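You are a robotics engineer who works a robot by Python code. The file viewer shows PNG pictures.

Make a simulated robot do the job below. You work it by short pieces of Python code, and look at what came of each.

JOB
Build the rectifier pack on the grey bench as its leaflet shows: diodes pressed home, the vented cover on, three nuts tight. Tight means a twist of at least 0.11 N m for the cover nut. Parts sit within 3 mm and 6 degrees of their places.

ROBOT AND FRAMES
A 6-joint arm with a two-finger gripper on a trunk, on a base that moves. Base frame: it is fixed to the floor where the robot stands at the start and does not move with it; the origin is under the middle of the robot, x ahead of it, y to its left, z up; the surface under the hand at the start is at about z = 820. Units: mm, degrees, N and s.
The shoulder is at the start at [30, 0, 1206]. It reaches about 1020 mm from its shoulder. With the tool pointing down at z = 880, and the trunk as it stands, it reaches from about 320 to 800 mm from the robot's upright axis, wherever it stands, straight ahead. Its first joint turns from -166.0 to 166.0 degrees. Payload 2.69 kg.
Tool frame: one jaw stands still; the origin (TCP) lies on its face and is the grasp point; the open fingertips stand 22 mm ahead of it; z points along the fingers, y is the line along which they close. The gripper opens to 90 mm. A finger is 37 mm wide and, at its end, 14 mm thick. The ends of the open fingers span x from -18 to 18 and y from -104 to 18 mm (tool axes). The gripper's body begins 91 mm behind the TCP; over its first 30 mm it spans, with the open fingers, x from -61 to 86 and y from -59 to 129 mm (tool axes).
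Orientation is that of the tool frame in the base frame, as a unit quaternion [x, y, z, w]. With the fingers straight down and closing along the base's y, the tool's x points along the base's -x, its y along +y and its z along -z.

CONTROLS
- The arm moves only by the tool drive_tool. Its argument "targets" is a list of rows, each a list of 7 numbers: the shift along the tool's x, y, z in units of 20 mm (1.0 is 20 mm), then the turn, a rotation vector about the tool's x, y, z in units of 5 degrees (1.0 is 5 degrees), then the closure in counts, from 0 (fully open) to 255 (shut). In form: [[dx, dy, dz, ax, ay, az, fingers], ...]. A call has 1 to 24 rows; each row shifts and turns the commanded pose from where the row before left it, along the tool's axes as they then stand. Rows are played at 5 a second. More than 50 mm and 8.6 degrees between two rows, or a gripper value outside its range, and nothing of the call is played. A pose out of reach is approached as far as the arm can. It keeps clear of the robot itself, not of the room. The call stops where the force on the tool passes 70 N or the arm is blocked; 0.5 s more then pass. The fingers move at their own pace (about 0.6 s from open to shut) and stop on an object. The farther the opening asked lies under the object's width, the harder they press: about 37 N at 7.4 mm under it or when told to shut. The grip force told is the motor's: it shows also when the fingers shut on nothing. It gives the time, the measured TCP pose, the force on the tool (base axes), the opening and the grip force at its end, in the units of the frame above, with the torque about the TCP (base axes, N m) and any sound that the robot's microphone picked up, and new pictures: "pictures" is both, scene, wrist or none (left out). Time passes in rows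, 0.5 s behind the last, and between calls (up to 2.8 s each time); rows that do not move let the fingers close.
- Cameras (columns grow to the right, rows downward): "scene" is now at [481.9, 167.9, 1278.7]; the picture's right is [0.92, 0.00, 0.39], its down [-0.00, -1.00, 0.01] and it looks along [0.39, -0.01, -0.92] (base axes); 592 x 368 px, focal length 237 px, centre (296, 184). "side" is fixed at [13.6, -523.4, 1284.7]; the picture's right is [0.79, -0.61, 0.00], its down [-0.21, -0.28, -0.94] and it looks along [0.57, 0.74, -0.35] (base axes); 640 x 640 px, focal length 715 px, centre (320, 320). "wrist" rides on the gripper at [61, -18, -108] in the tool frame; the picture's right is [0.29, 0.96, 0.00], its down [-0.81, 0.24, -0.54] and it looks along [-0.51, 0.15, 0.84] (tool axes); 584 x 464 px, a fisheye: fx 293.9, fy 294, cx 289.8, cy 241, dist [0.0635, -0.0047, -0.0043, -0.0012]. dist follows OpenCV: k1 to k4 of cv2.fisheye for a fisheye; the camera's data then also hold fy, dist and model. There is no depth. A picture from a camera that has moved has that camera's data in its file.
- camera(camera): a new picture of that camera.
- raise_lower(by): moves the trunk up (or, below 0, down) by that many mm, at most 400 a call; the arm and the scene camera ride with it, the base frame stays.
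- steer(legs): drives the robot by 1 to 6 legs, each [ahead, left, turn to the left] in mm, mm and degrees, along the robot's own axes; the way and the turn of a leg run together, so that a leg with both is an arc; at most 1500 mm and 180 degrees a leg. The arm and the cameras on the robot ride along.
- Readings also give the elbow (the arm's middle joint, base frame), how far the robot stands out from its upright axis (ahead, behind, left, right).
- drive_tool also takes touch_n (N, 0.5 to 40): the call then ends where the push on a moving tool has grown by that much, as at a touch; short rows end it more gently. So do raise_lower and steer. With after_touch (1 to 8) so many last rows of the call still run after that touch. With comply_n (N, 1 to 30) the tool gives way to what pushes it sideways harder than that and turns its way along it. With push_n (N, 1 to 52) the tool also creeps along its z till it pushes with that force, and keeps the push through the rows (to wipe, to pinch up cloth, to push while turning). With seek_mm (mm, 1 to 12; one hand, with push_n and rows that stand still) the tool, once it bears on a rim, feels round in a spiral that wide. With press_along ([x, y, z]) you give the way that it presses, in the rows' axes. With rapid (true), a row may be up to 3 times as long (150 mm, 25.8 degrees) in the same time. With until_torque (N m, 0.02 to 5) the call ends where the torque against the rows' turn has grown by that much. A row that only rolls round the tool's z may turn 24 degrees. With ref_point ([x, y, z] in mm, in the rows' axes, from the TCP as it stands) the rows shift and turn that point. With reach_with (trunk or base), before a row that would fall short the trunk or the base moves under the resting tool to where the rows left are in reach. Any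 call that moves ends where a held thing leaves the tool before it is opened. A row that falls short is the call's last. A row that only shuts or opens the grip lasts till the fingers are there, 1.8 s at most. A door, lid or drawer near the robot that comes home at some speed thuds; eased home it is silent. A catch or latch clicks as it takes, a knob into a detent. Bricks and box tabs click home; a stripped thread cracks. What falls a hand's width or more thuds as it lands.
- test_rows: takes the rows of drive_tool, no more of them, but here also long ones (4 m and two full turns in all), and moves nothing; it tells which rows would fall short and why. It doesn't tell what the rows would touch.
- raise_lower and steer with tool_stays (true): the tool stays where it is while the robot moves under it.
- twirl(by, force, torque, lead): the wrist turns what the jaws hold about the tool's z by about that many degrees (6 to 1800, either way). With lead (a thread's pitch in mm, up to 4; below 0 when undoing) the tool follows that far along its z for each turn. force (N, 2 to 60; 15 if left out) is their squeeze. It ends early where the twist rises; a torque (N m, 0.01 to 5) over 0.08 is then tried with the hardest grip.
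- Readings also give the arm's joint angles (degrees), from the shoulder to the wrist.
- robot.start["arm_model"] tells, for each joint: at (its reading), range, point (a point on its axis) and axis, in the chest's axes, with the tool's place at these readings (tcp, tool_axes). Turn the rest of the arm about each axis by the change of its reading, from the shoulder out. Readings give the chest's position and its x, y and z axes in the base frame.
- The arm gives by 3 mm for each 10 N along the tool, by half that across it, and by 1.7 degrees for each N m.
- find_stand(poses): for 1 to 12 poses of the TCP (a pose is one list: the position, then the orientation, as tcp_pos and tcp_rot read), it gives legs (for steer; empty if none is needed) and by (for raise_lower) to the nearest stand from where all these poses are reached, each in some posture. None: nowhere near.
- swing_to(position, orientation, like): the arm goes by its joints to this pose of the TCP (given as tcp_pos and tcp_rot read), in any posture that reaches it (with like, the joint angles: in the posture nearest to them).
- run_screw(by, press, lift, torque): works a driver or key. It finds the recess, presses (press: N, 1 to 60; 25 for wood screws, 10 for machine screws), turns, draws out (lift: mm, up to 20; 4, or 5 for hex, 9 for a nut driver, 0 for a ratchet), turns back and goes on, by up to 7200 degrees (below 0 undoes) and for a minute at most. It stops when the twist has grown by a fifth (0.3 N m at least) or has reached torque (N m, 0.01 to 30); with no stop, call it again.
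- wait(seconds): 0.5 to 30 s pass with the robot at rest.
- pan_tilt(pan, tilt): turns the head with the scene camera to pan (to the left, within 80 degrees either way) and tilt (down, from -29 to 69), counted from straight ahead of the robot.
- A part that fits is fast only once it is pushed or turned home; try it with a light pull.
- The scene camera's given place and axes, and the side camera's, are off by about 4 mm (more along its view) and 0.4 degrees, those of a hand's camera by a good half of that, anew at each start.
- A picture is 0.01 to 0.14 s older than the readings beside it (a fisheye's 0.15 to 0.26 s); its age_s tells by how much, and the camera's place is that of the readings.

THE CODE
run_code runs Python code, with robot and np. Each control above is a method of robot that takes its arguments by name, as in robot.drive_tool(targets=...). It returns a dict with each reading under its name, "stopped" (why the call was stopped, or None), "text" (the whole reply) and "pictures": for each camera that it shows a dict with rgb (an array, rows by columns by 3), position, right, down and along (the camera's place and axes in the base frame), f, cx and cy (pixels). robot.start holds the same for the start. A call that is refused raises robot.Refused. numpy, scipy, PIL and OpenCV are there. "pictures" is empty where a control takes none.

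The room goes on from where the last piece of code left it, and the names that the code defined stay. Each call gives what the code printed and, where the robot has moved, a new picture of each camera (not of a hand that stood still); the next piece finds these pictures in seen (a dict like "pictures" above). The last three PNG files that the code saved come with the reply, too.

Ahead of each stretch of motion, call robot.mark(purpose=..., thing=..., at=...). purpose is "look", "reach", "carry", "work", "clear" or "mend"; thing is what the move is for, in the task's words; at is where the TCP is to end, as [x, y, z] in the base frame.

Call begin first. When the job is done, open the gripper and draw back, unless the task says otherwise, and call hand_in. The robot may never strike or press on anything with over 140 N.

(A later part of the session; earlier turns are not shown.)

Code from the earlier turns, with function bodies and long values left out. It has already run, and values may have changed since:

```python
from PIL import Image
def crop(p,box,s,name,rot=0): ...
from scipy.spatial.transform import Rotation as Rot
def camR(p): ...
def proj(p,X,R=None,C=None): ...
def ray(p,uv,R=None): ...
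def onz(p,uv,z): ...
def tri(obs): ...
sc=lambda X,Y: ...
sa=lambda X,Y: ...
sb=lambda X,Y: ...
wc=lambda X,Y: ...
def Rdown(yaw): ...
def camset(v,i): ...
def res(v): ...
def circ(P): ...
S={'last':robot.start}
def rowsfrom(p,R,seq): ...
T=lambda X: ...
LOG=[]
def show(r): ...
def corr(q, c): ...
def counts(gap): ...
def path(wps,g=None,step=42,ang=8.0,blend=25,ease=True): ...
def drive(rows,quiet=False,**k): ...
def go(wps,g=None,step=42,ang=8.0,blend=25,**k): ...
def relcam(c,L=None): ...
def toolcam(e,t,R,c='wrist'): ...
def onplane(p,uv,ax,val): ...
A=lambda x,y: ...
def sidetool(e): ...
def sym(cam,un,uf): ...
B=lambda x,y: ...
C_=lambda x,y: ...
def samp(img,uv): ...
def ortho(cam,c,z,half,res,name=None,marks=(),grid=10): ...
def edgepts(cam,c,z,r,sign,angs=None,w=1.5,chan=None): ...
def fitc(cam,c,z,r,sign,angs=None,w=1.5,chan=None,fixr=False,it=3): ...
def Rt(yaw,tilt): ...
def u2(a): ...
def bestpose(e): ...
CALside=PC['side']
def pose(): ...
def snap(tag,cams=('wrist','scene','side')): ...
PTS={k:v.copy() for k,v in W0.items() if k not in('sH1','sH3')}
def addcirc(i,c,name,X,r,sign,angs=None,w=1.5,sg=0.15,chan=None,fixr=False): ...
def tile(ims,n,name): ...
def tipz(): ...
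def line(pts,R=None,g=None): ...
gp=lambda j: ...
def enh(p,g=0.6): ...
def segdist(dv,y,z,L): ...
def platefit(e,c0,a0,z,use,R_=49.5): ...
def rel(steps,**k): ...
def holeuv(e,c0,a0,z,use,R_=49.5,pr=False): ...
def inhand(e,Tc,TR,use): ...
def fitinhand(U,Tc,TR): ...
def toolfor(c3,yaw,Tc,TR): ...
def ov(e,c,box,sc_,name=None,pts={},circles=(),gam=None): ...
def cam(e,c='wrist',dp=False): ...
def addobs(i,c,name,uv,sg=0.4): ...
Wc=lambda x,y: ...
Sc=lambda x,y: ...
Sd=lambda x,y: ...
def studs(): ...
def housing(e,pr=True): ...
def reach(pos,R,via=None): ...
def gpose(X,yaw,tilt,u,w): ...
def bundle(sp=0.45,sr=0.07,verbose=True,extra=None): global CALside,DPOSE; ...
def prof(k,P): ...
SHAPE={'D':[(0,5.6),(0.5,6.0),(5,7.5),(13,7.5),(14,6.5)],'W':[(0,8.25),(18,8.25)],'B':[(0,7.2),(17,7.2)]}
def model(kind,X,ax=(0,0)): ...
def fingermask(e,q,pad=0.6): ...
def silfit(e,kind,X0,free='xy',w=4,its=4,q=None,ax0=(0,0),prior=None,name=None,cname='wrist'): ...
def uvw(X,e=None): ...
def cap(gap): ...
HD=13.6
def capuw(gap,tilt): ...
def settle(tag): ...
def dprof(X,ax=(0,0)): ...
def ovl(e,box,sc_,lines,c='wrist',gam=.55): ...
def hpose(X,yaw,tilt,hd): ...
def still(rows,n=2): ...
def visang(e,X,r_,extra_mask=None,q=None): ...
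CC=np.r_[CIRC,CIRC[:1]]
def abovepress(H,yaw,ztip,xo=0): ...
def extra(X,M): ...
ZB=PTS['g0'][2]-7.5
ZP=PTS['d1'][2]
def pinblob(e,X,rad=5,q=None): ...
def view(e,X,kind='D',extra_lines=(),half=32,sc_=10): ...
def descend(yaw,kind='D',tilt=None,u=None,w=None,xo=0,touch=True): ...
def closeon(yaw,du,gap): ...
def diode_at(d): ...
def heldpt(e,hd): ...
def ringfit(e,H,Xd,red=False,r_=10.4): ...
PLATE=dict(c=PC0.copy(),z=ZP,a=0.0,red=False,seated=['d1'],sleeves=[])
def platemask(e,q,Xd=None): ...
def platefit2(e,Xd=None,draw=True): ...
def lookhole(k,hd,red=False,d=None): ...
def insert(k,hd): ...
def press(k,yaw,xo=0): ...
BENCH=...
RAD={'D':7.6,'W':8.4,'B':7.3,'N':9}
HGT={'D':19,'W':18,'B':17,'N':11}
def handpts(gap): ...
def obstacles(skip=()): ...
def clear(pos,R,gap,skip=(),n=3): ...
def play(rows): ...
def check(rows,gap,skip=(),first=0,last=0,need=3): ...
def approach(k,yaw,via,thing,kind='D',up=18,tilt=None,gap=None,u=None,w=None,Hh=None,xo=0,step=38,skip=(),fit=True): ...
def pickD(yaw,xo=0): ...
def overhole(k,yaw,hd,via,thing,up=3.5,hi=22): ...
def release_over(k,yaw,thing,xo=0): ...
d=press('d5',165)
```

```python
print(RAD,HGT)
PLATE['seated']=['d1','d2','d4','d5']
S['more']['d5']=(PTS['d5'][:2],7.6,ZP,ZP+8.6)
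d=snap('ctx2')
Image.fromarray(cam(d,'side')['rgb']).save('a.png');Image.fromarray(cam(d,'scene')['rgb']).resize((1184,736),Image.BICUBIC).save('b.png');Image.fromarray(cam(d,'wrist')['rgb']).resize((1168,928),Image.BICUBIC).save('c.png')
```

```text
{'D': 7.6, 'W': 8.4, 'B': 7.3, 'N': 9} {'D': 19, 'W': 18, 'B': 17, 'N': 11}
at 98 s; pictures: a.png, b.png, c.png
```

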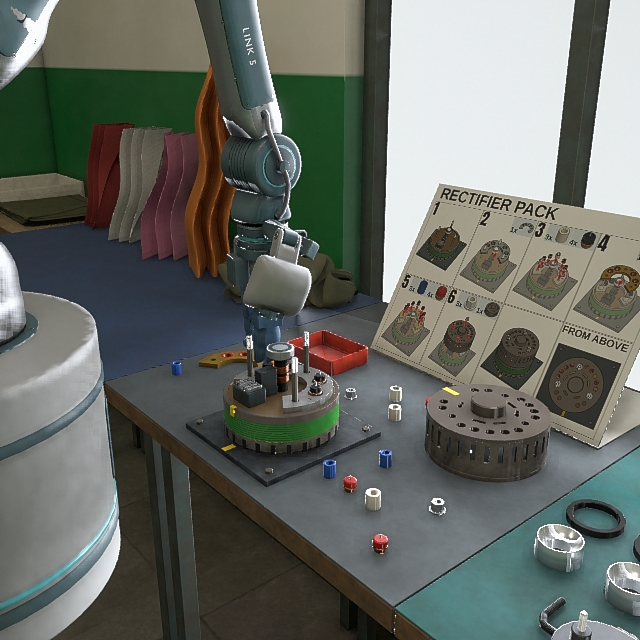

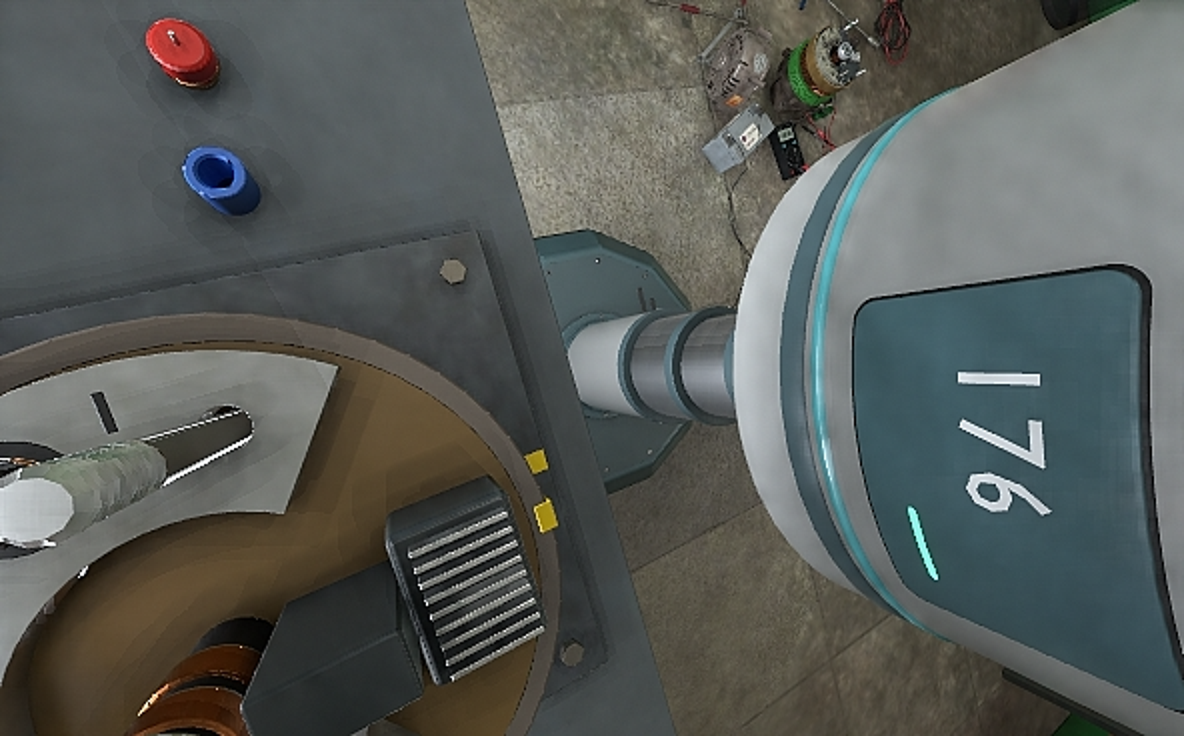

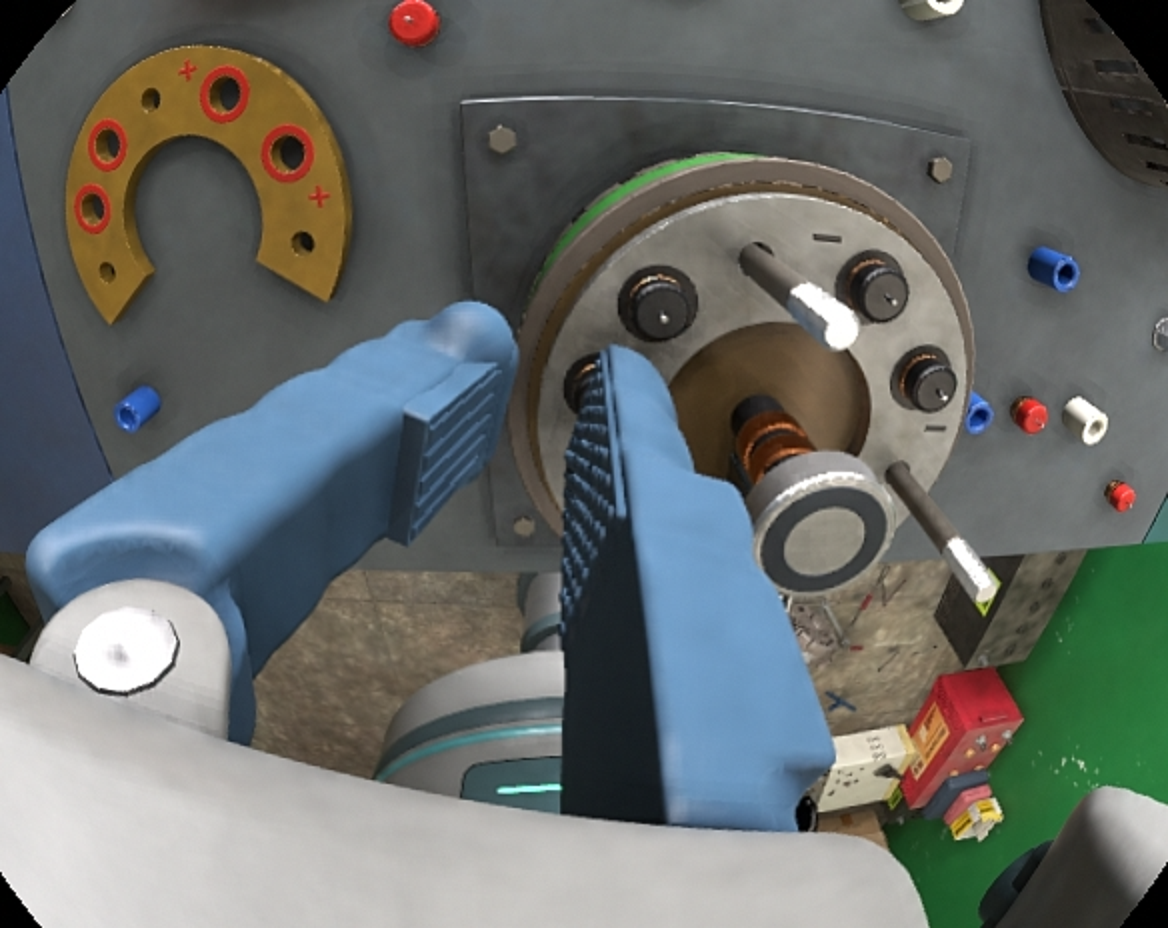

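```python
def cyl(X,r,h=0):return np.array(X)+r*CC-[0,0,h]
q=cam(d)
ims=[]
for k in ('SF','SR'):
    X=PTS[k];c=proj(q,X-[0,0,20])[0].astype(int);box=(c[0]-40,c[1]-40,c[0]+40,c[1]+40)
    ims.append(ovl(d,box,8,[cyl(X,3.5),cyl(X,3.5,56),cyl(X,3.5,25)],gam=1))
q=cam(d,'scene');X=PTS['SR'];c=proj(q,X-[0,0,20])[0].astype(int);box=(0,c[1]-70,140,c[1]+70)
ims.append(ovl(d,box,640/140,[cyl(X,3.5),cyl(X,3.5,56),cyl(X,3.5,25)],c='scene',gam=1))
X=PTS['B1'];c=proj(q,X-[0,0,5])[0].astype(int);box=(c[0]-32,c[1]-32,c[0]+32,c[1]+32)
ims.append(ovl(d,box,10,[cyl(X,7.2),cyl(X,4.3),cyl(X,7.2,16.7)],c='scene',gam=.8))
tile(ims,2,'a.png')
for st in ('SL','SF','SR'):
    print(st)
    for yaw in range(-30,181,15):
        out=[]
        for hb in (30,15,8):
            pg,Rg=hpose(np.r_[PTS[st][:2],ZP+hb],yaw,4,(0,8,25.2));out.append(clear(pg,Rg,21,[st],1)[0])
        print('  ',yaw,out)
```

```text
SL
   -30 [(0.0, 'bearing'), (-2.3, 'brush1'), (-3.3, 'brush1')]
   -15 [(-4.7, 'bearing'), (-4.7, 'bearing'), (-4.8, 'bearing')]
   0 [(-5.0, 'bearing'), (-5.5, 'bearing'), (-5.6, 'bearing')]
   15 [(-4.9, 'bearing'), (-5.4, 'bearing'), (-5.1, 'bearing')]
   30 [(-4.9, 'bearing'), (-5.4, 'bearing'), (-5.1, 'bearing')]
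   45 [(-5.0, 'bearing'), (-5.5, 'bearing'), (-5.6, 'bearing')]
   60 [(-2.1, 'bearing'), (0.0, 'bearing'), (0.0, 'bearing')]
   75 [(2.3, 'bearing'), (6.0, 'bearing'), (4.2, 'd5')]
   90 [(8.5, 'bearing'), (10.8, 'bearing'), (4.2, 'd5')]
   105 [(14.9, 'bearing'), (7.9, 'reg2'), (4.2, 'd5')]
   120 [(12.2, 'brush2'), (8.9, 'reg2'), (4.2, 'd5')]
   135 [(9.7, 'brush1'), (9.7, 'brush1'), (4.4, 'd5')]
   150 [(5.1, 'bearing'), (5.5, 'bearing'), (5.8, 'bearing')]
   165 [(3.6, 'bearing'), (4.5, 'bearing'), (4.9, 'bearing')]
   180 [(6.4, 'bearing'), (7.4, 'bearing'), (7.2, 'd5')]
SF
   -30 [(-0.5, 'bearing'), (3.8, 'bearing'), (-0.3, 'd4')]
   -15 [(4.6, 'bearing'), (6.8, 'd4'), (-0.1, 'd4')]
   0 [(10.9, 'bearing'), (7.1, 'd4'), (0.1, 'd4')]
   15 [(15.8, 'bearing'), (7.3, 'd4'), (0.4, 'd4')]
   30 [(13.0, 'bearing'), (7.3, 'd4'), (0.4, 'd4')]
   45 [(7.8, 'bearing'), (7.2, 'd4'), (0.4, 'd4')]
   60 [(3.9, 'bearing'), (4.6, 'bearing'), (0.1, 'd4')]
   75 [(4.2, 'bearing'), (5.2, 'bearing'), (-0.2, 'd4')]
   90 [(7.9, 'bearing'), (6.7, 'd4'), (-0.3, 'd4')]
   105 [(9.1, 'bearing'), (6.9, 'd4'), (1.8, 'd4')]
   120 [(6.9, 'bearing'), (7.9, 'd2'), (2.9, 'd2')]
   135 [(3.7, 'bearing'), (4.6, 'bearing'), (0.5, 'd2')]
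   150 [(4.7, 'bearing'), (5.2, 'bearing'), (0.6, 'd2')]
   165 [(9.4, 'bearing'), (8.0, 'd2'), (2.4, 'd2')]
   180 [(13.9, 'bearing'), (8.0, 'd2'), (2.6, 'd2')]
SR
   -30 [(7.4, 'bearing'), (8.1, 'd1'), (3.6, 'd1')]
   -15 [(9.1, 'bearing'), (9.9, 'd1'), (7.3, 'd1')]
   0 [(7.3, 'bearing'), (7.6, 'reg0'), (7.6, 'reg0')]
   15 [(3.9, 'bearing'), (4.9, 'bearing'), (5.3, 'bearing')]
   30 [(4.3, 'bearing'), (4.9, 'bearing'), (5.2, 'bearing')]
   45 [(8.6, 'bearing'), (8.7, 'bearing'), (5.9, 'd1')]
   60 [(11.6, 'brush1'), (9.9, 'reg0'), (4.2, 'd1')]
   75 [(15.1, 'brush2'), (7.5, 'reg0'), (4.4, 'd1')]
   90 [(10.0, 'bearing'), (10.3, 'reg0'), (4.7, 'd1')]
   105 [(3.8, 'bearing'), (7.0, 'bearing'), (4.6, 'd1')]
   120 [(-1.1, 'bearing'), (2.5, 'bearing'), (2.5, 'bearing')]
   135 [(-5.0, 'bearing'), (-5.4, 'bearing'), (-5.6, 'bearing')]
   150 [(-4.9, 'bearing'), (-5.4, 'bearing'), (-5.6, 'bearing')]
   165 [(-4.9, 'bearing'), (-5.4, 'bearing'), (-5.1, 'bearing')]
   180 [(-4.9, 'bearing'), (-5.4, 'bearing'), (-5.6, 'bearing')]
at 98 s; pictures: a.png
```

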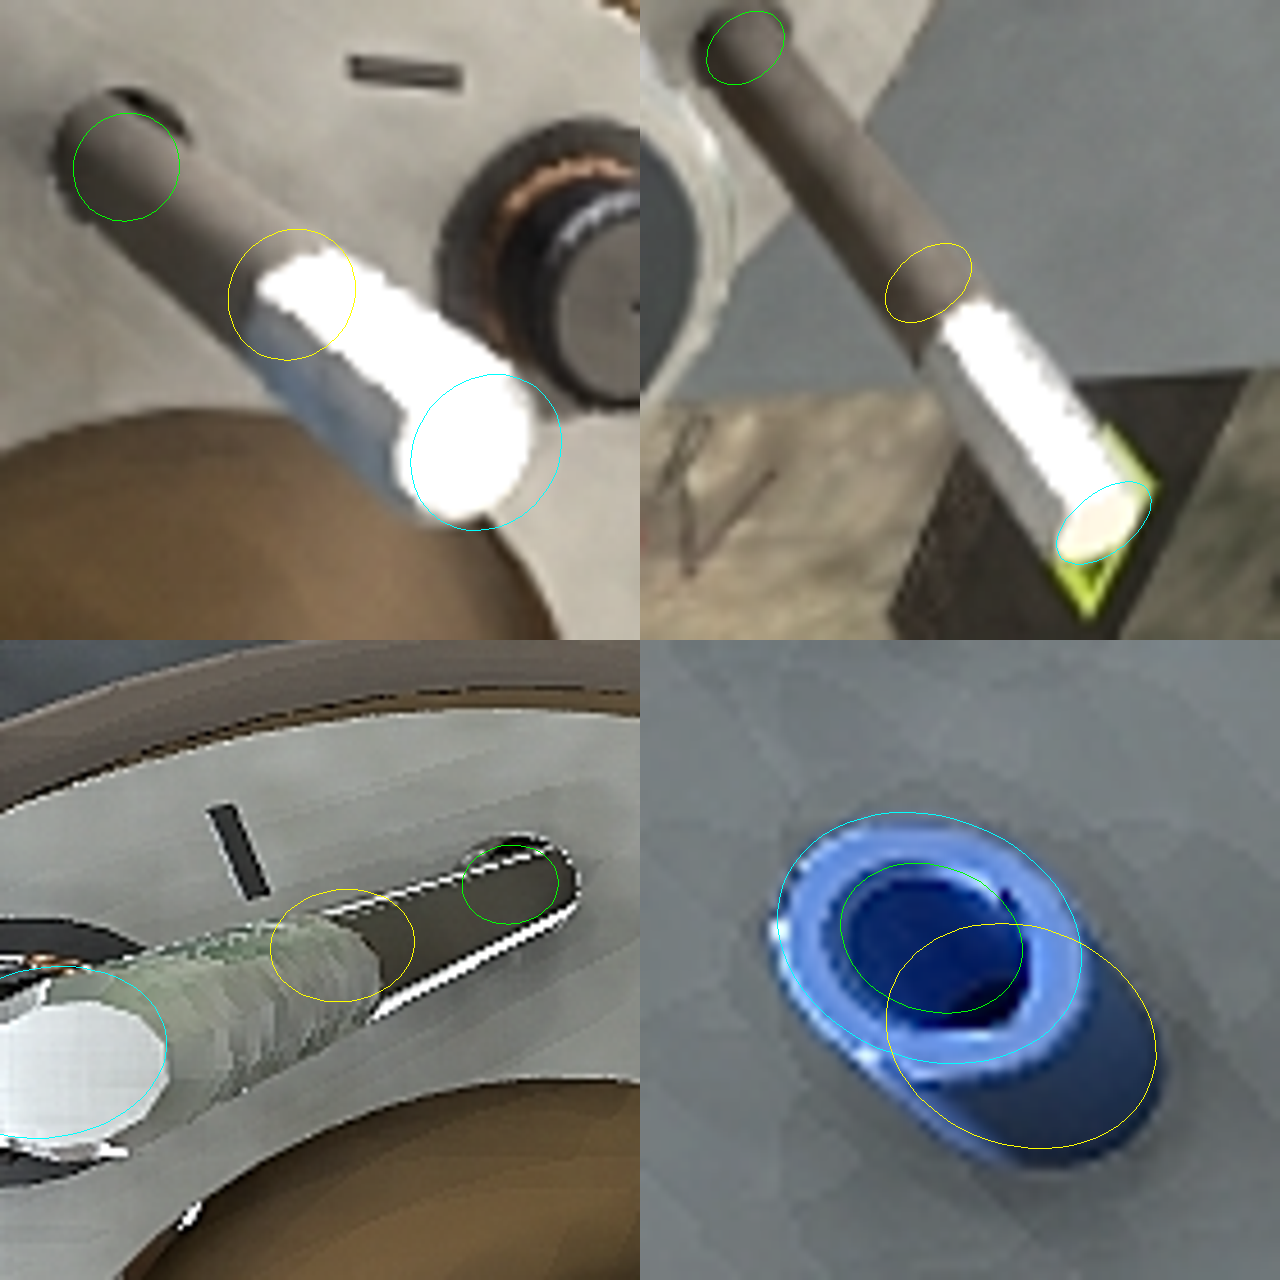

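```python
TW=9;GW=22.5;WW=25.1;HW=17.3;UW=8.25-(WW-HW)*np.tan(np.radians(TW));print(UW,capuw(15,TW),capuw(GW,TW))
for k in ('W1','W2','W3'):
    print(k,[(yaw,*clear(*hpose(np.r_[PTS[k][:2],ZB],yaw,TW,(0,UW+.8,WW)),GW,[k],1)[0]) for yaw in range(-30,181,15)])
for st in ('SL','SF','SR'):
    print(st,[(yaw,*min(clear(*hpose(np.r_[PTS[st][:2],ZP+hb],yaw,TW,(0,UW,WW)),21,[st],1)[0] for hb in (50,40,30,17))) for yaw in range(-30,181,15)])
```

```text
7.014601365468617 (np.float64(24.373434902173322), np.float64(8.480500294661045)) (np.float64(31.538211636280224), np.float64(11.187279498632536))
W1 [(-30, 1.3, 'R2'), (-15, 4.9, 'R2'), (0, 6.1, 'R2'), (15, 4.9, 'R2'), (30, 1.3, 'R2'), (45, 3.4, 'R2'), (60, 9.4, 'R2'), (75, 13.4, 'R2'), (90, 16.4, 'R2'), (105, 11.9, 'R2'), (120, 5.1, 'R2'), (135, -1.0, 'R2'), (150, -4.5, 'R2'), (165, -6.7, 'R2'), (180, -7.3, 'R2')]
W2 [(-30, 12.1, 'cover'), (-15, 1.5, 'cover'), (0, -2.0, 'cover'), (15, -0.9, 'cover'), (30, -2.0, 'cover'), (45, 1.8, 'cover'), (60, -0.9, 'SF'), (75, -2.8, 'SF'), (90, -4.1, 'bearing'), (105, 7.7, 'W3'), (120, 5.5, 'W3'), (135, 7.3, 'W3'), (150, 5.3, 'W3'), (165, 8.0, 'W3'), (180, 16.0, 'W3')]
W3 [(-30, 5.3, 'W2'), (-15, 8.0, 'R3'), (0, 1.5, 'R3'), (15, 3.9, 'R3'), (30, 3.0, 'R3'), (45, 3.1, 'R3'), (60, 12.0, 'R3'), (75, 7.4, 'SF'), (90, -0.0, 'SF'), (105, 1.8, 'SF'), (120, 22.5, 'W2'), (135, 24.2, 'R3'), (150, 18.4, 'R3'), (165, 16.0, 'R3'), (180, 18.2, 'R3')]
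SL [(-30, -2.7, 'brush1'), (-15, -4.7, 'bearing'), (0, -5.6, 'bearing'), (15, -5.6, 'bearing'), (30, -5.6, 'bearing'), (45, -5.6, 'bearing'), (60, -2.0, 'bearing'), (75, 2.3, 'bearing'), (90, 8.5, 'bearing'), (105, 7.9, 'reg2'), (120, 8.6, 'reg2'), (135, 8.9, 'brush1'), (150, 4.4, 'bearing'), (165, 2.1, 'bearing'), (180, 4.7, 'bearing')]
SF [(-30, -0.6, 'bearing'), (-15, 4.6, 'bearing'), (0, 9.5, 'd4'), (15, 9.9, 'd4'), (30, 10.0, 'd4'), (45, 7.6, 'bearing'), (60, 2.9, 'bearing'), (75, 2.6, 'bearing'), (90, 6.2, 'bearing'), (105, 7.4, 'bearing'), (120, 5.3, 'bearing'), (135, 2.2, 'bearing'), (150, 3.9, 'bearing'), (165, 9.4, 'bearing'), (180, 10.4, 'd4')]
SR [(-30, 5.7, 'bearing'), (-15, 7.4, 'bearing'), (0, 5.7, 'bearing'), (15, 2.4, 'bearing'), (30, 3.4, 'bearing'), (45, 8.5, 'bearing'), (60, 9.4, 'reg0'), (75, 7.5, 'reg0'), (90, 10.0, 'bearing'), (105, 3.8, 'bearing'), (120, -1.1, 'bearing'), (135, -5.6, 'bearing'), (150, -5.6, 'bearing'), (165, -5.6, 'bearing'), (180, -5.6, 'bearing')]
at 98 s; pictures: none, as the robot has not moved
```

```python
SHAPE['W']=[(0,8.25),(17.3,8.25)]
p,R=pose();yaw=130
pg,Rg=hpose(np.r_[PTS['W3'][:2],ZB],yaw,TW,(0,UW+.8,WW))
via=[(p+[0,2,58],R),(np.array([590,190,992.]),Rt(148,4)),(pg+[0,0,115],Rg)]
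rows=path(via+[(pg+[0,0,52],Rg),(pg+[0,0,24],Rg)],counts(GW),step=38,blend=22)
print([clear(*x,GW,['W3'],1)[0] for x in play(rows)])
d=approach('W3',yaw,via,'white spacer',kind='W',up=24,tilt=TW,gap=GW,u=UW+.8,w=WW,skip=('d5',))
tile([S['im'],view(d,S['v'],'W')],2,'a.png')
```

```text
[(5.9, 'SL'), (17.1, 'SL'), (22.1, 'SF'), (28.2, 'SF'), (46.7, 'SF'), (74.8, 'SF'), (90.6, 'cover'), (64.4, 'R3'), (33.8, 'R3'), (25.6, 'W2')]
rows 12 least clearance (5.9, 'SL', 0) every row is in reach
fit [672.76 146.25 834.58   0.     0.  ] n 57 med 0.18
offset from plan [-0.1   1.56 -1.01]
at 100 s; pictures: scene, wrist, side, a.png
```

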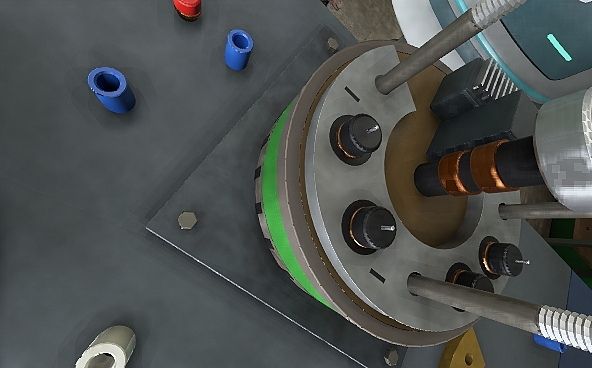

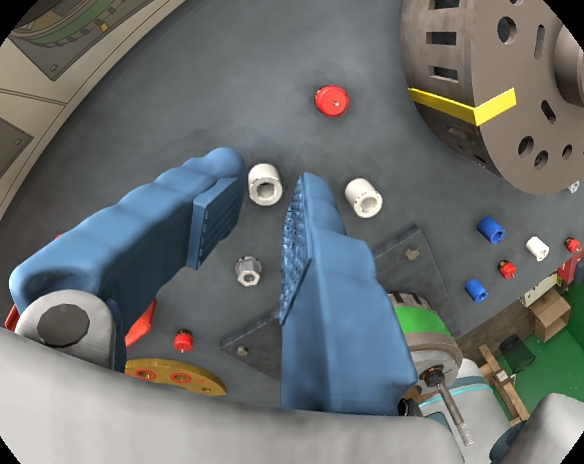

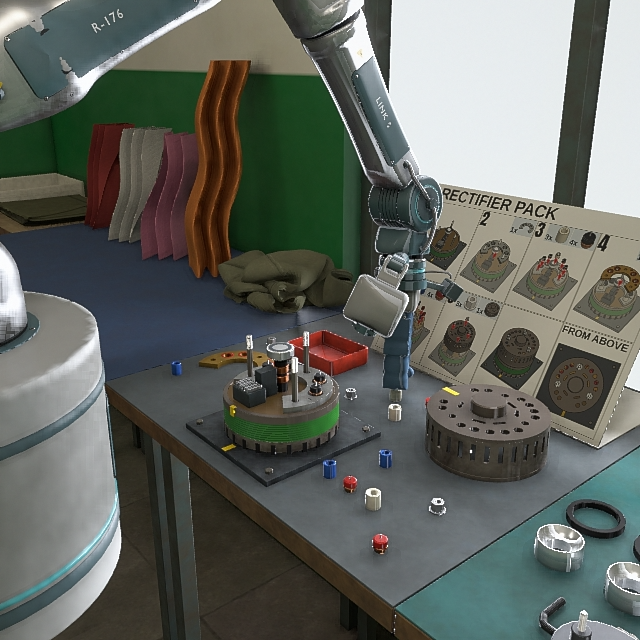

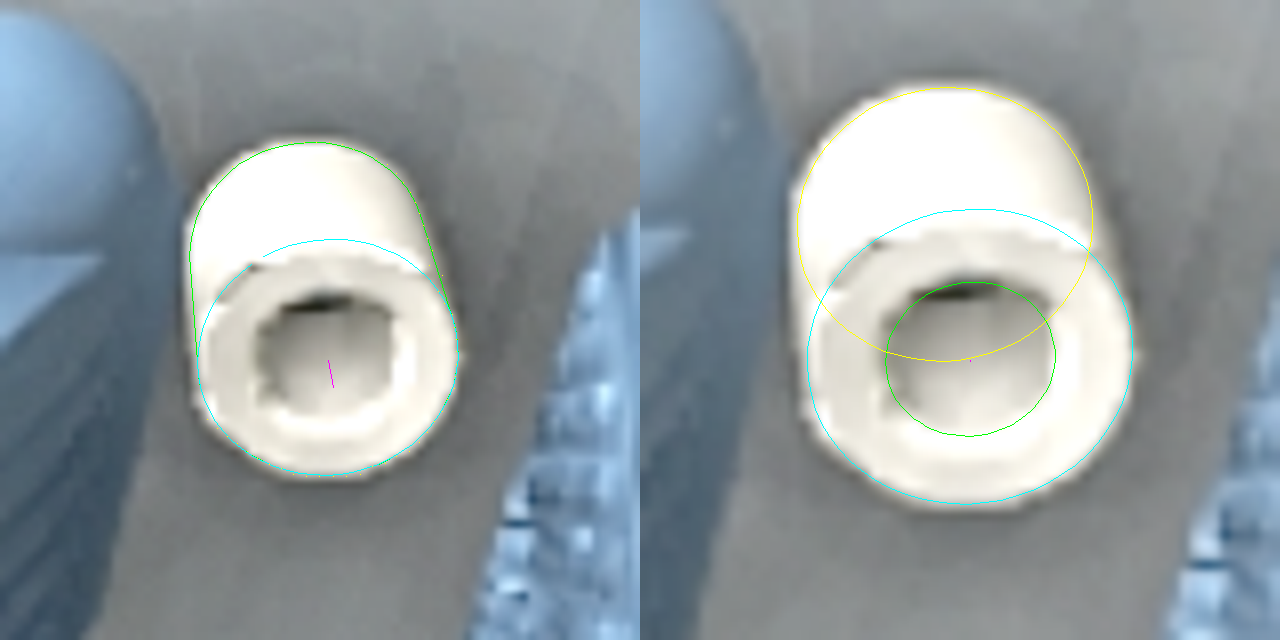

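```python
def descendW(yaw,kind='W',tilt=TW,u=None,w=WW,xo=0):
    X=S['v'];pg,Rg=hpose(np.r_[X[:2],ZB],yaw,tilt,(xo,u,w));p,R=pose();g=S['g'];back=-u2(yaw-90)
    r=drive(rowsfrom(p,R,[(pg+[0,0,16]+0.7*back,Rg,g),(pg+[0,0,11]+0.5*back,Rg,g),(pg+[0,0,6.5]+0.3*back,Rg,g)]+[(pg+[0,0,z],Rg,g) for z in (4,2.5,1,-0.5,-2,-3.5)]),touch_n=2.5,quiet=True)
    print(r['stopped'] and r['stopped'][:20],r['contact_force'],r['wrist_torque'],'dz',pose()[0][2]-pg[2])
    d=snap('at');v=silfit(d,kind,np.r_[X[:2],ZB+SHAPE[kind][-1][0]],w=3)[:3];S['v']=v;print('before closing',uvw(v));return d
d=descendW(yaw,u=UW+.8)
c=proj(cam(d),S['v'])[0].astype(int)
tile([S['im'],ov(d,'wrist',(c[0]-80,c[1]-80,c[0]+80,c[1]+80),4)],2,'a.png')
```

```text
stopped in row 9: th [0.6, 0.9, 1.5] [0.0, -0.02, -0.02] dz -0.5805343870482602
fit [674.67 147.49 834.58   0.     0.  ] n 60 med 0.32
before closing [0.65 9.53 7.3 ]
at 102 s; pictures: scene, wrist, side, a.png
```

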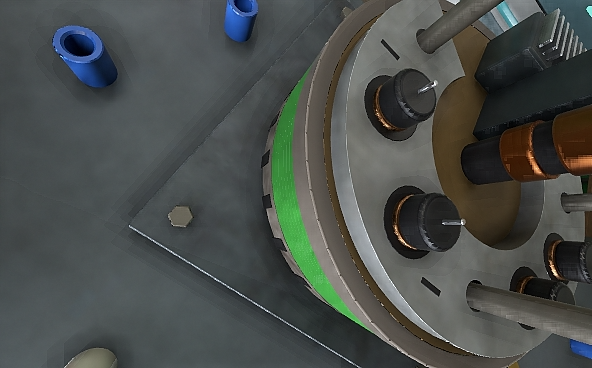

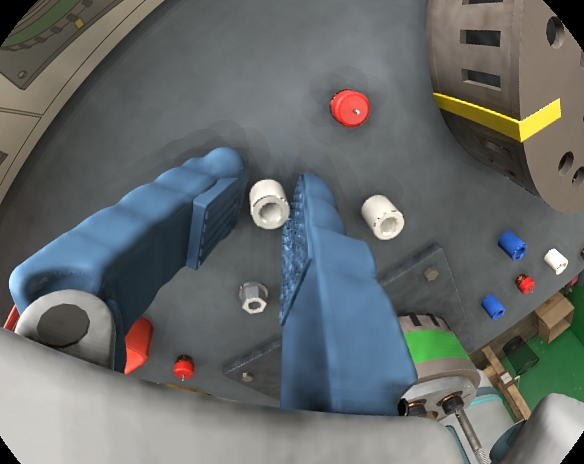

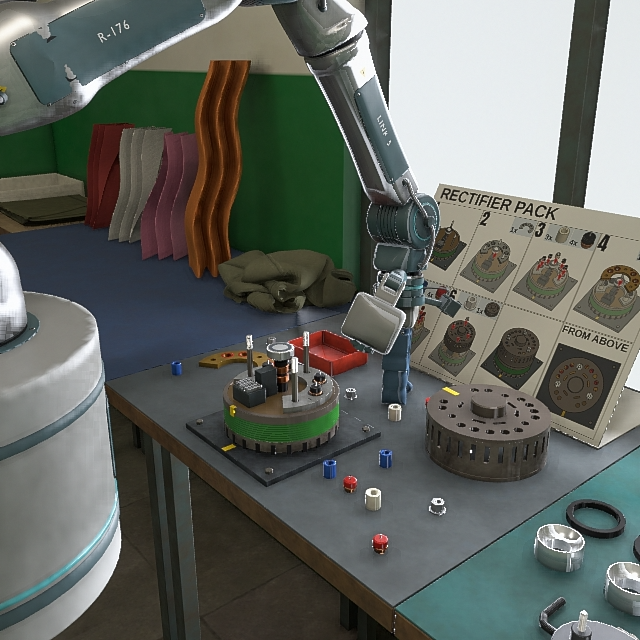

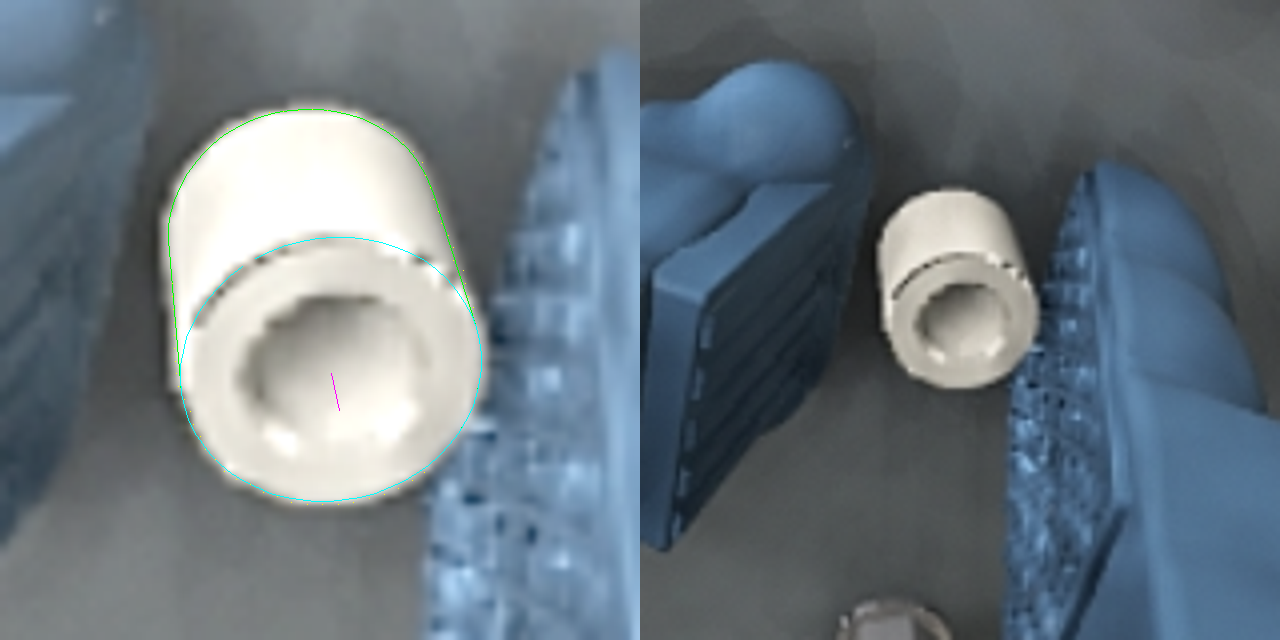

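```python
ims=[]
for e in LOG[-2:]:
    print(e['tag'])
    for k in('W3','W2'):
        v=silfit(e,'W',np.r_[PTS[k][:2]+(e is LOG[-1])*np.array([1.5,1.5]),ZB+HW],w=4)
        f1=fitc(cam(e),v[:3],ZB+17.8,7.7,0,np.arange(0,360,8),w=1.2);print('   outer',f1)
    print(pinblob(e,np.r_[PTS['R3'][:2],ZB+HD],rad=6)[0])
e=LOG[-1]
for Hh,r_ in ((17.3,8.25),(17.3,8.5),(18,8.5),(18,8.25),(17,8.6)):
    SHAPE['W']=[(0,r_-.7),(.7,r_),(Hh-.7,r_),(Hh,r_-.7)];print(Hh,r_);v=silfit(e,'W',np.r_[S['v'][:2],ZB+Hh],w=2);print(uvw(v))
```

```text
preW3
fit [672.76 146.25 834.58   0.     0.  ] n 57 med 0.18
   outer (array([672.95, 146.31]), np.float64(8.326131013623323), np.float64(0.13715433862637738), 45)
fit [631.97 104.92 834.58   0.     0.  ] n 82 med 0.25
   outer (array([632.44, 105.07]), np.float64(8.48301919754871), np.float64(0.13369188572909607), 45)
[690.67  94.71 830.88]
at
fit [674.66 147.5  834.58   0.     0.  ] n 60 med 0.3
   outer (array([674.9 , 147.28]), np.float64(8.415273426958436), np.float64(0.10741800962753878), 45)
fit [632.44 104.96 834.58   0.     0.  ] n 88 med 0.25
   outer (array([632.44, 105.12]), np.float64(8.143809379097805), np.float64(0.0925406647070055), 45)
[691.78  94.65 830.88]
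17.3 8.25
fit [674.98 147.39 834.58   0.     0.  ] n 59 med 0.31
[0.92 9.71 7.3 ]
17.3 8.5
fit [674.64 147.5  834.58   0.     0.  ] n 58 med 0.39
[0.62 9.52 7.3 ]
18 8.5
fit [674.72 147.41 835.28   0.     0.  ] n 59 med 0.21
[0.74 9.52 6.6 ]
18 8.25
fit [674.95 147.38 835.28   0.     0.  ] n 59 med 0.32
[0.91 9.68 6.6 ]
17 8.6
fit [674.55 147.55 834.28   0.     0.  ] n 58 med 0.41
[0.53 9.48 7.6 ]
at 102 s; pictures: none, as the robot has not moved
```

```python
SHAPE['W']=[(0,7.8),(.7,8.5),(17.3,8.5),(18,7.8)];HW=18;UW=8.4
d=closeon(yaw,1.15,13.8)
hd=np.array([0.7,UW,6.6])
v=silfit(d,'W',heldpt(d,hd),w=1.8,prior=[1,1,1,1,1]);print(uvw(v));im1=S['im']
v2=silfit(d,'W',v[:3],free='all',w=1.5,prior=[1,1,.5,4,4]);print(uvw(v2));im2=S['im']
c=proj(cam(d),v[:3])[0].astype(int)
tile([im1,ov(d,'wrist',(c[0]-80,c[1]-80,c[0]+80,c[1]+80),4)],2,'a.png')
```

```text
gap 16.8 grip 14.6 [0.2, 1.1, 2.1] None
fit [674.15 147.65 836.23   0.     0.  ] n 37 med 0.1
[0.9 8.2 6.6]
fit [674.09 147.77 836.16  -0.56  -0.26] n 37 med 0.1
[0.77 8.23 6.67]
at 104 s; pictures: scene, wrist, side, a.png
```

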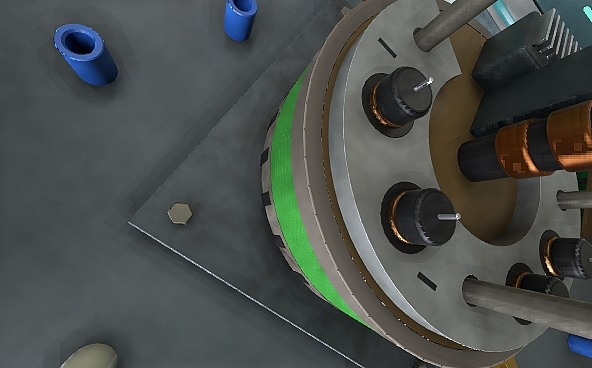

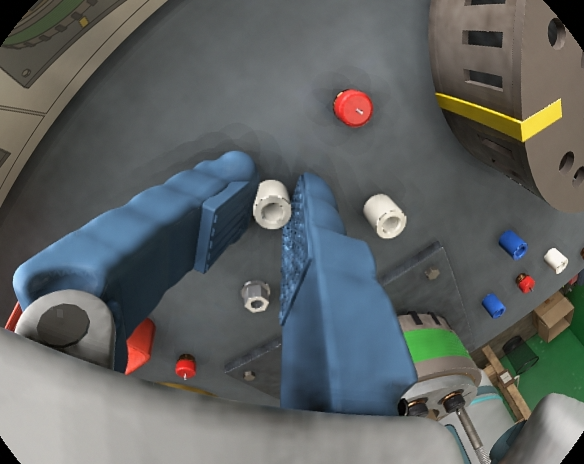

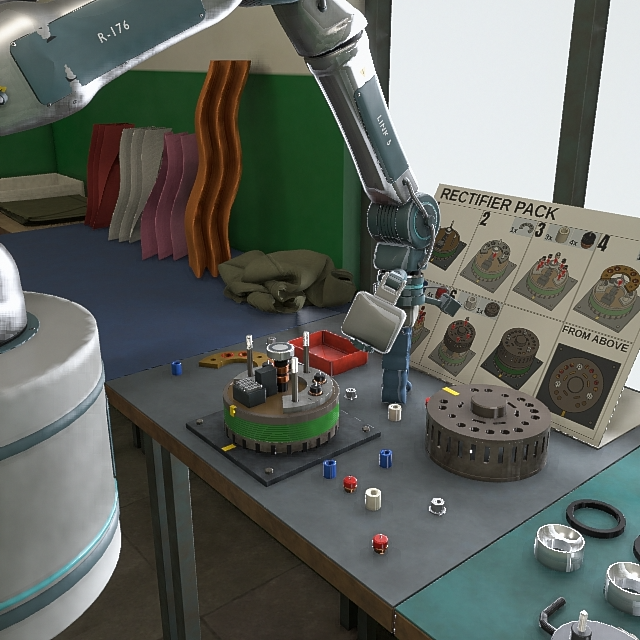

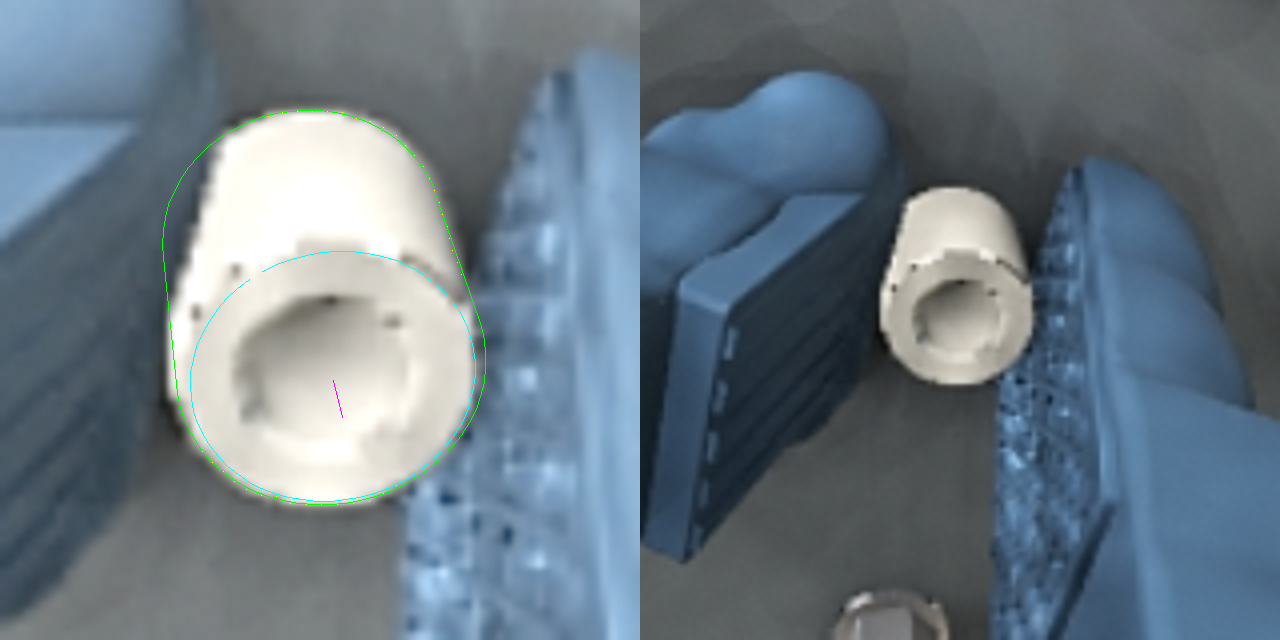

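```python
hd=np.array([0.85,8.2,6.6]);del BENCH['W3']
def overstud(st,yaw,hd,via,thing,kind='W',tilt=TW,up=4,hi=20,zend=None):
    Hh=SHAPE[kind][-1][0];pg,Rg=hpose(PTS[st]+[0,0,Hh+up],yaw,tilt,hd)
    rows=still(path(via(pg,Rg)+[(pg+[0,0,hi],Rg),(pg,Rg)],S['g'],step=36,blend=22));check(rows,17,need=2.5)
    robot.mark(purpose='carry',thing=thing,at=[float(x) for x in (*pg[:2],zend or pg[2]-42)])
    r=drive(rows,quiet=True);print(r['stopped'],r['finger_gap'],r['joint angles']);return snap('over'+st)
p,R=pose();yaw=128
d=overstud('SL',yaw,hd,lambda pg,Rg:[(p+[0,0,45],R),(np.array([630,160,985.]),R),(np.array([535,190,pg[2]+22]),Rg)],'white spacer')
v=silfit(d,'W',heldpt(d,hd),free='all',w=1.6,prior=[1,1,.5,4,4]);print(uvw(v));im1=S['im']
Hs=platefit2(d,v[:3]);off=np.mean([Hs[k]-PTS[k] for k in Hs],0);print('off',off)
X=PTS['SL']+off;print('stud - spacer',X-v[:3])
c=proj(cam(d),X-[0,0,12])[0].astype(int)
tile([im1,ovl(d,(c[0]-53,c[1]-53,c[0]+53,c[1]+53),6,[cyl(X,4),cyl(X,4.55,56),cyl(X,4,22),cyl(v[:3],4.5,18)],gam=.8)],2,'a.png')
```

```text
rows 13 least clearance (9.0, 'SL', 10) every row is in reach
None 16.8 [-3.9, 26.9, 0.0, 135.1, -12.1, 25.8, -112.6]
fit [472.65 216.07 962.82  -1.41   0.44] n 37 med 0.11
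[0.74 8.29 6.7 ]
plate [0.61 1.2 ] yaw -0.28 {'d1': 41, 'd2': 27, 'd4': 52, 'd5': 39} res 0.1
off [0.67 1.07 0.02]
stud - spacer [  0.1   -0.24 -20.15]
at 107 s; pictures: scene, wrist, side, a.png
```

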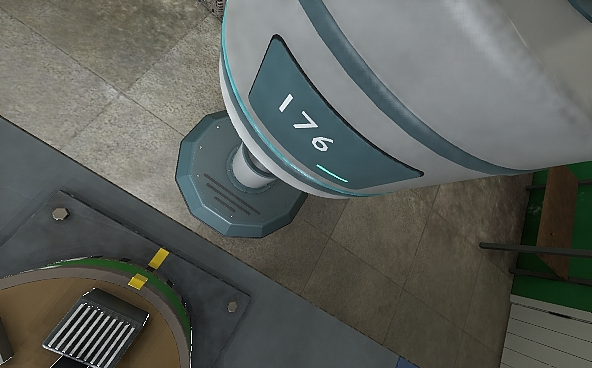

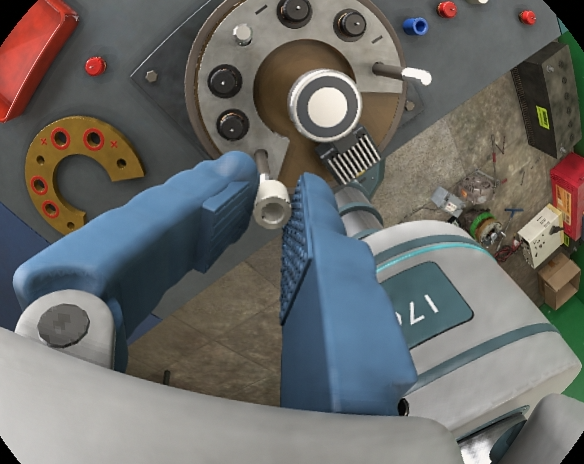

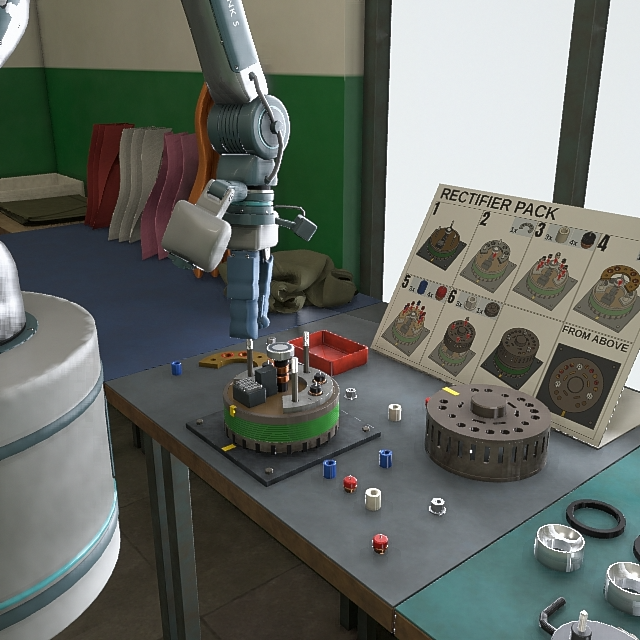

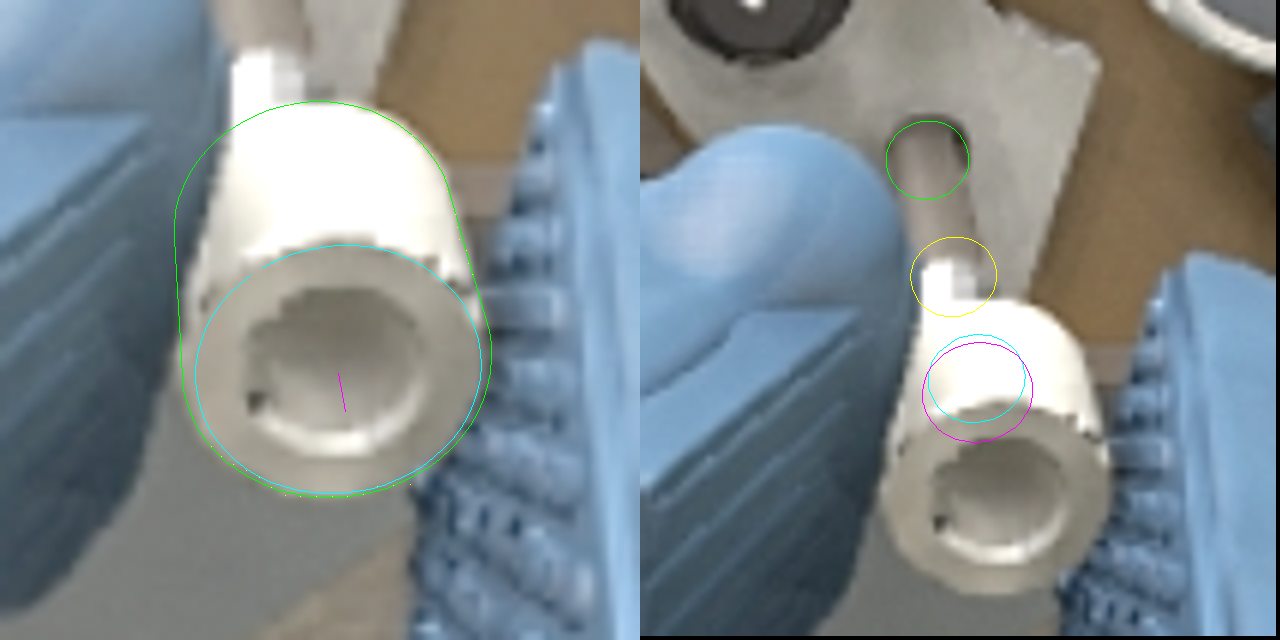

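```python
def topref(d,off0=(0,0),skipst=()):
    q=cam(d);o=np.array(off0[:2],float);zb=PTS['BR'][2];out=[]
    m=fingermask(d,q,2.5)
    def visang(c,z,r_):
        A=np.arange(0,360,5);U=proj(q,np.r_[c[:2],z]+r_*np.array([u2(a) for a in A])).astype(int);return A[m[np.clip(U[:,1],0,463),np.clip(U[:,0],0,583)]==0]
    for r_,sg in((14.56,1),(9.65,-1)):
        A=visang(PTS['BR'][:2]+o,zb,r_)
        if len(A)>15:
            f=fitc(q,PTS['BR'][:2]+o,zb,r_,sg,A,w=1.5,fixr=len(A)<45);out.append(f[0]-PTS['BR'][:2]);print('bearing',f[0]-PTS['BR'][:2],round(f[1],2),round(f[2],2),f[3])
    return np.mean(out,0) if out else None
o=topref(d,off)
ims=[]
for k in('SF','SR','BR'):
    Y=PTS[k]+[*o,0];c=proj(cam(d),Y)[0].astype(int);h=20 if k!='BR' else 40
    ims.append(ovl(d,(c[0]-h,c[1]-h,c[0]+h,c[1]+h),200/h,[cyl(Y,3 if k!='BR' else 14.56),cyl(Y,3.75,22),cyl(Y,4.55,56)],gam=1.3))
tile(ims,3,'a.png')
print('stud - spacer bottom',PTS['SL'][:2]+o-v[:2]-(-18*Rot.from_rotvec(np.radians([v[3],v[4],0])).apply([0,0,1])[:2]))
```

```text
bearing [0.84 1.4 ] 14.7 0.05 72
bearing [0.87 1.44] 9.52 0.05 72
stud - spacer bottom [0.43 0.55]
at 107 s; pictures: a.png
```

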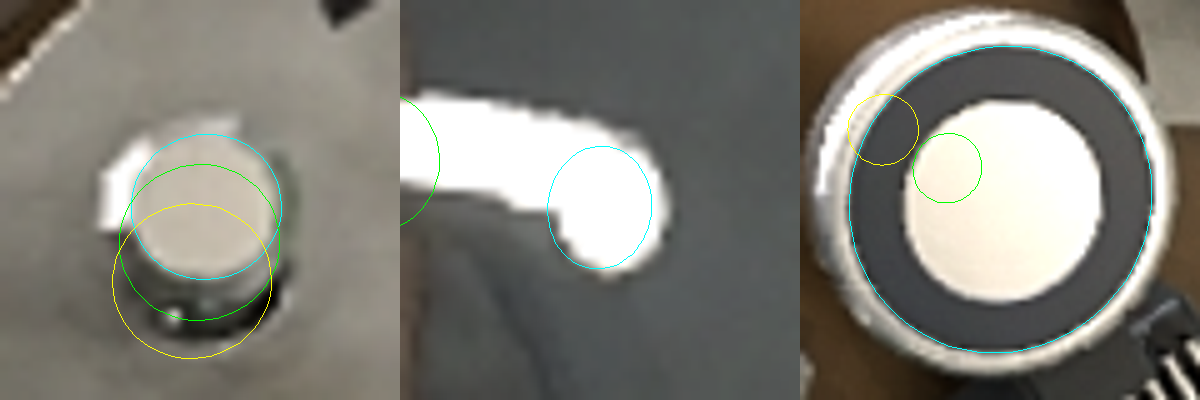

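```python
g=S['g'];z0=pose()[0][2]
r=rel([(0.35,0.4,-1,g),(0,0,-1.5,g),(0,0,-1.5,g),(0,0,-2,g),(0,0,-3,g)]+[(0,0,-4.7,g)]*7+[(0,0,0,g)]*2,touch_n=3,quiet=True)
print(r['stopped'],r['contact_force'],r['finger_gap'],z0-pose()[0][2])
d=snap('downSL');v=silfit(d,'W',heldpt(d,hd),free='all',w=1.6,prior=[1,1,.5,4,4]);print(uvw(v))
c=proj(cam(d),v[:3])[0].astype(int)
tile([S['im'],ov(d,'wrist',(c[0]-80,c[1]-80,c[0]+80,c[1]+80),4)],2,'a.png')
```

```text
None [-0.6, 0.2, -0.5] 16.8 40.6202783788799
fit [472.47 215.57 922.38  -2.1   -1.5 ] n 33 med 0.13
[0.36 8.04 6.57]
at 110 s; pictures: scene, wrist, side, a.png
```

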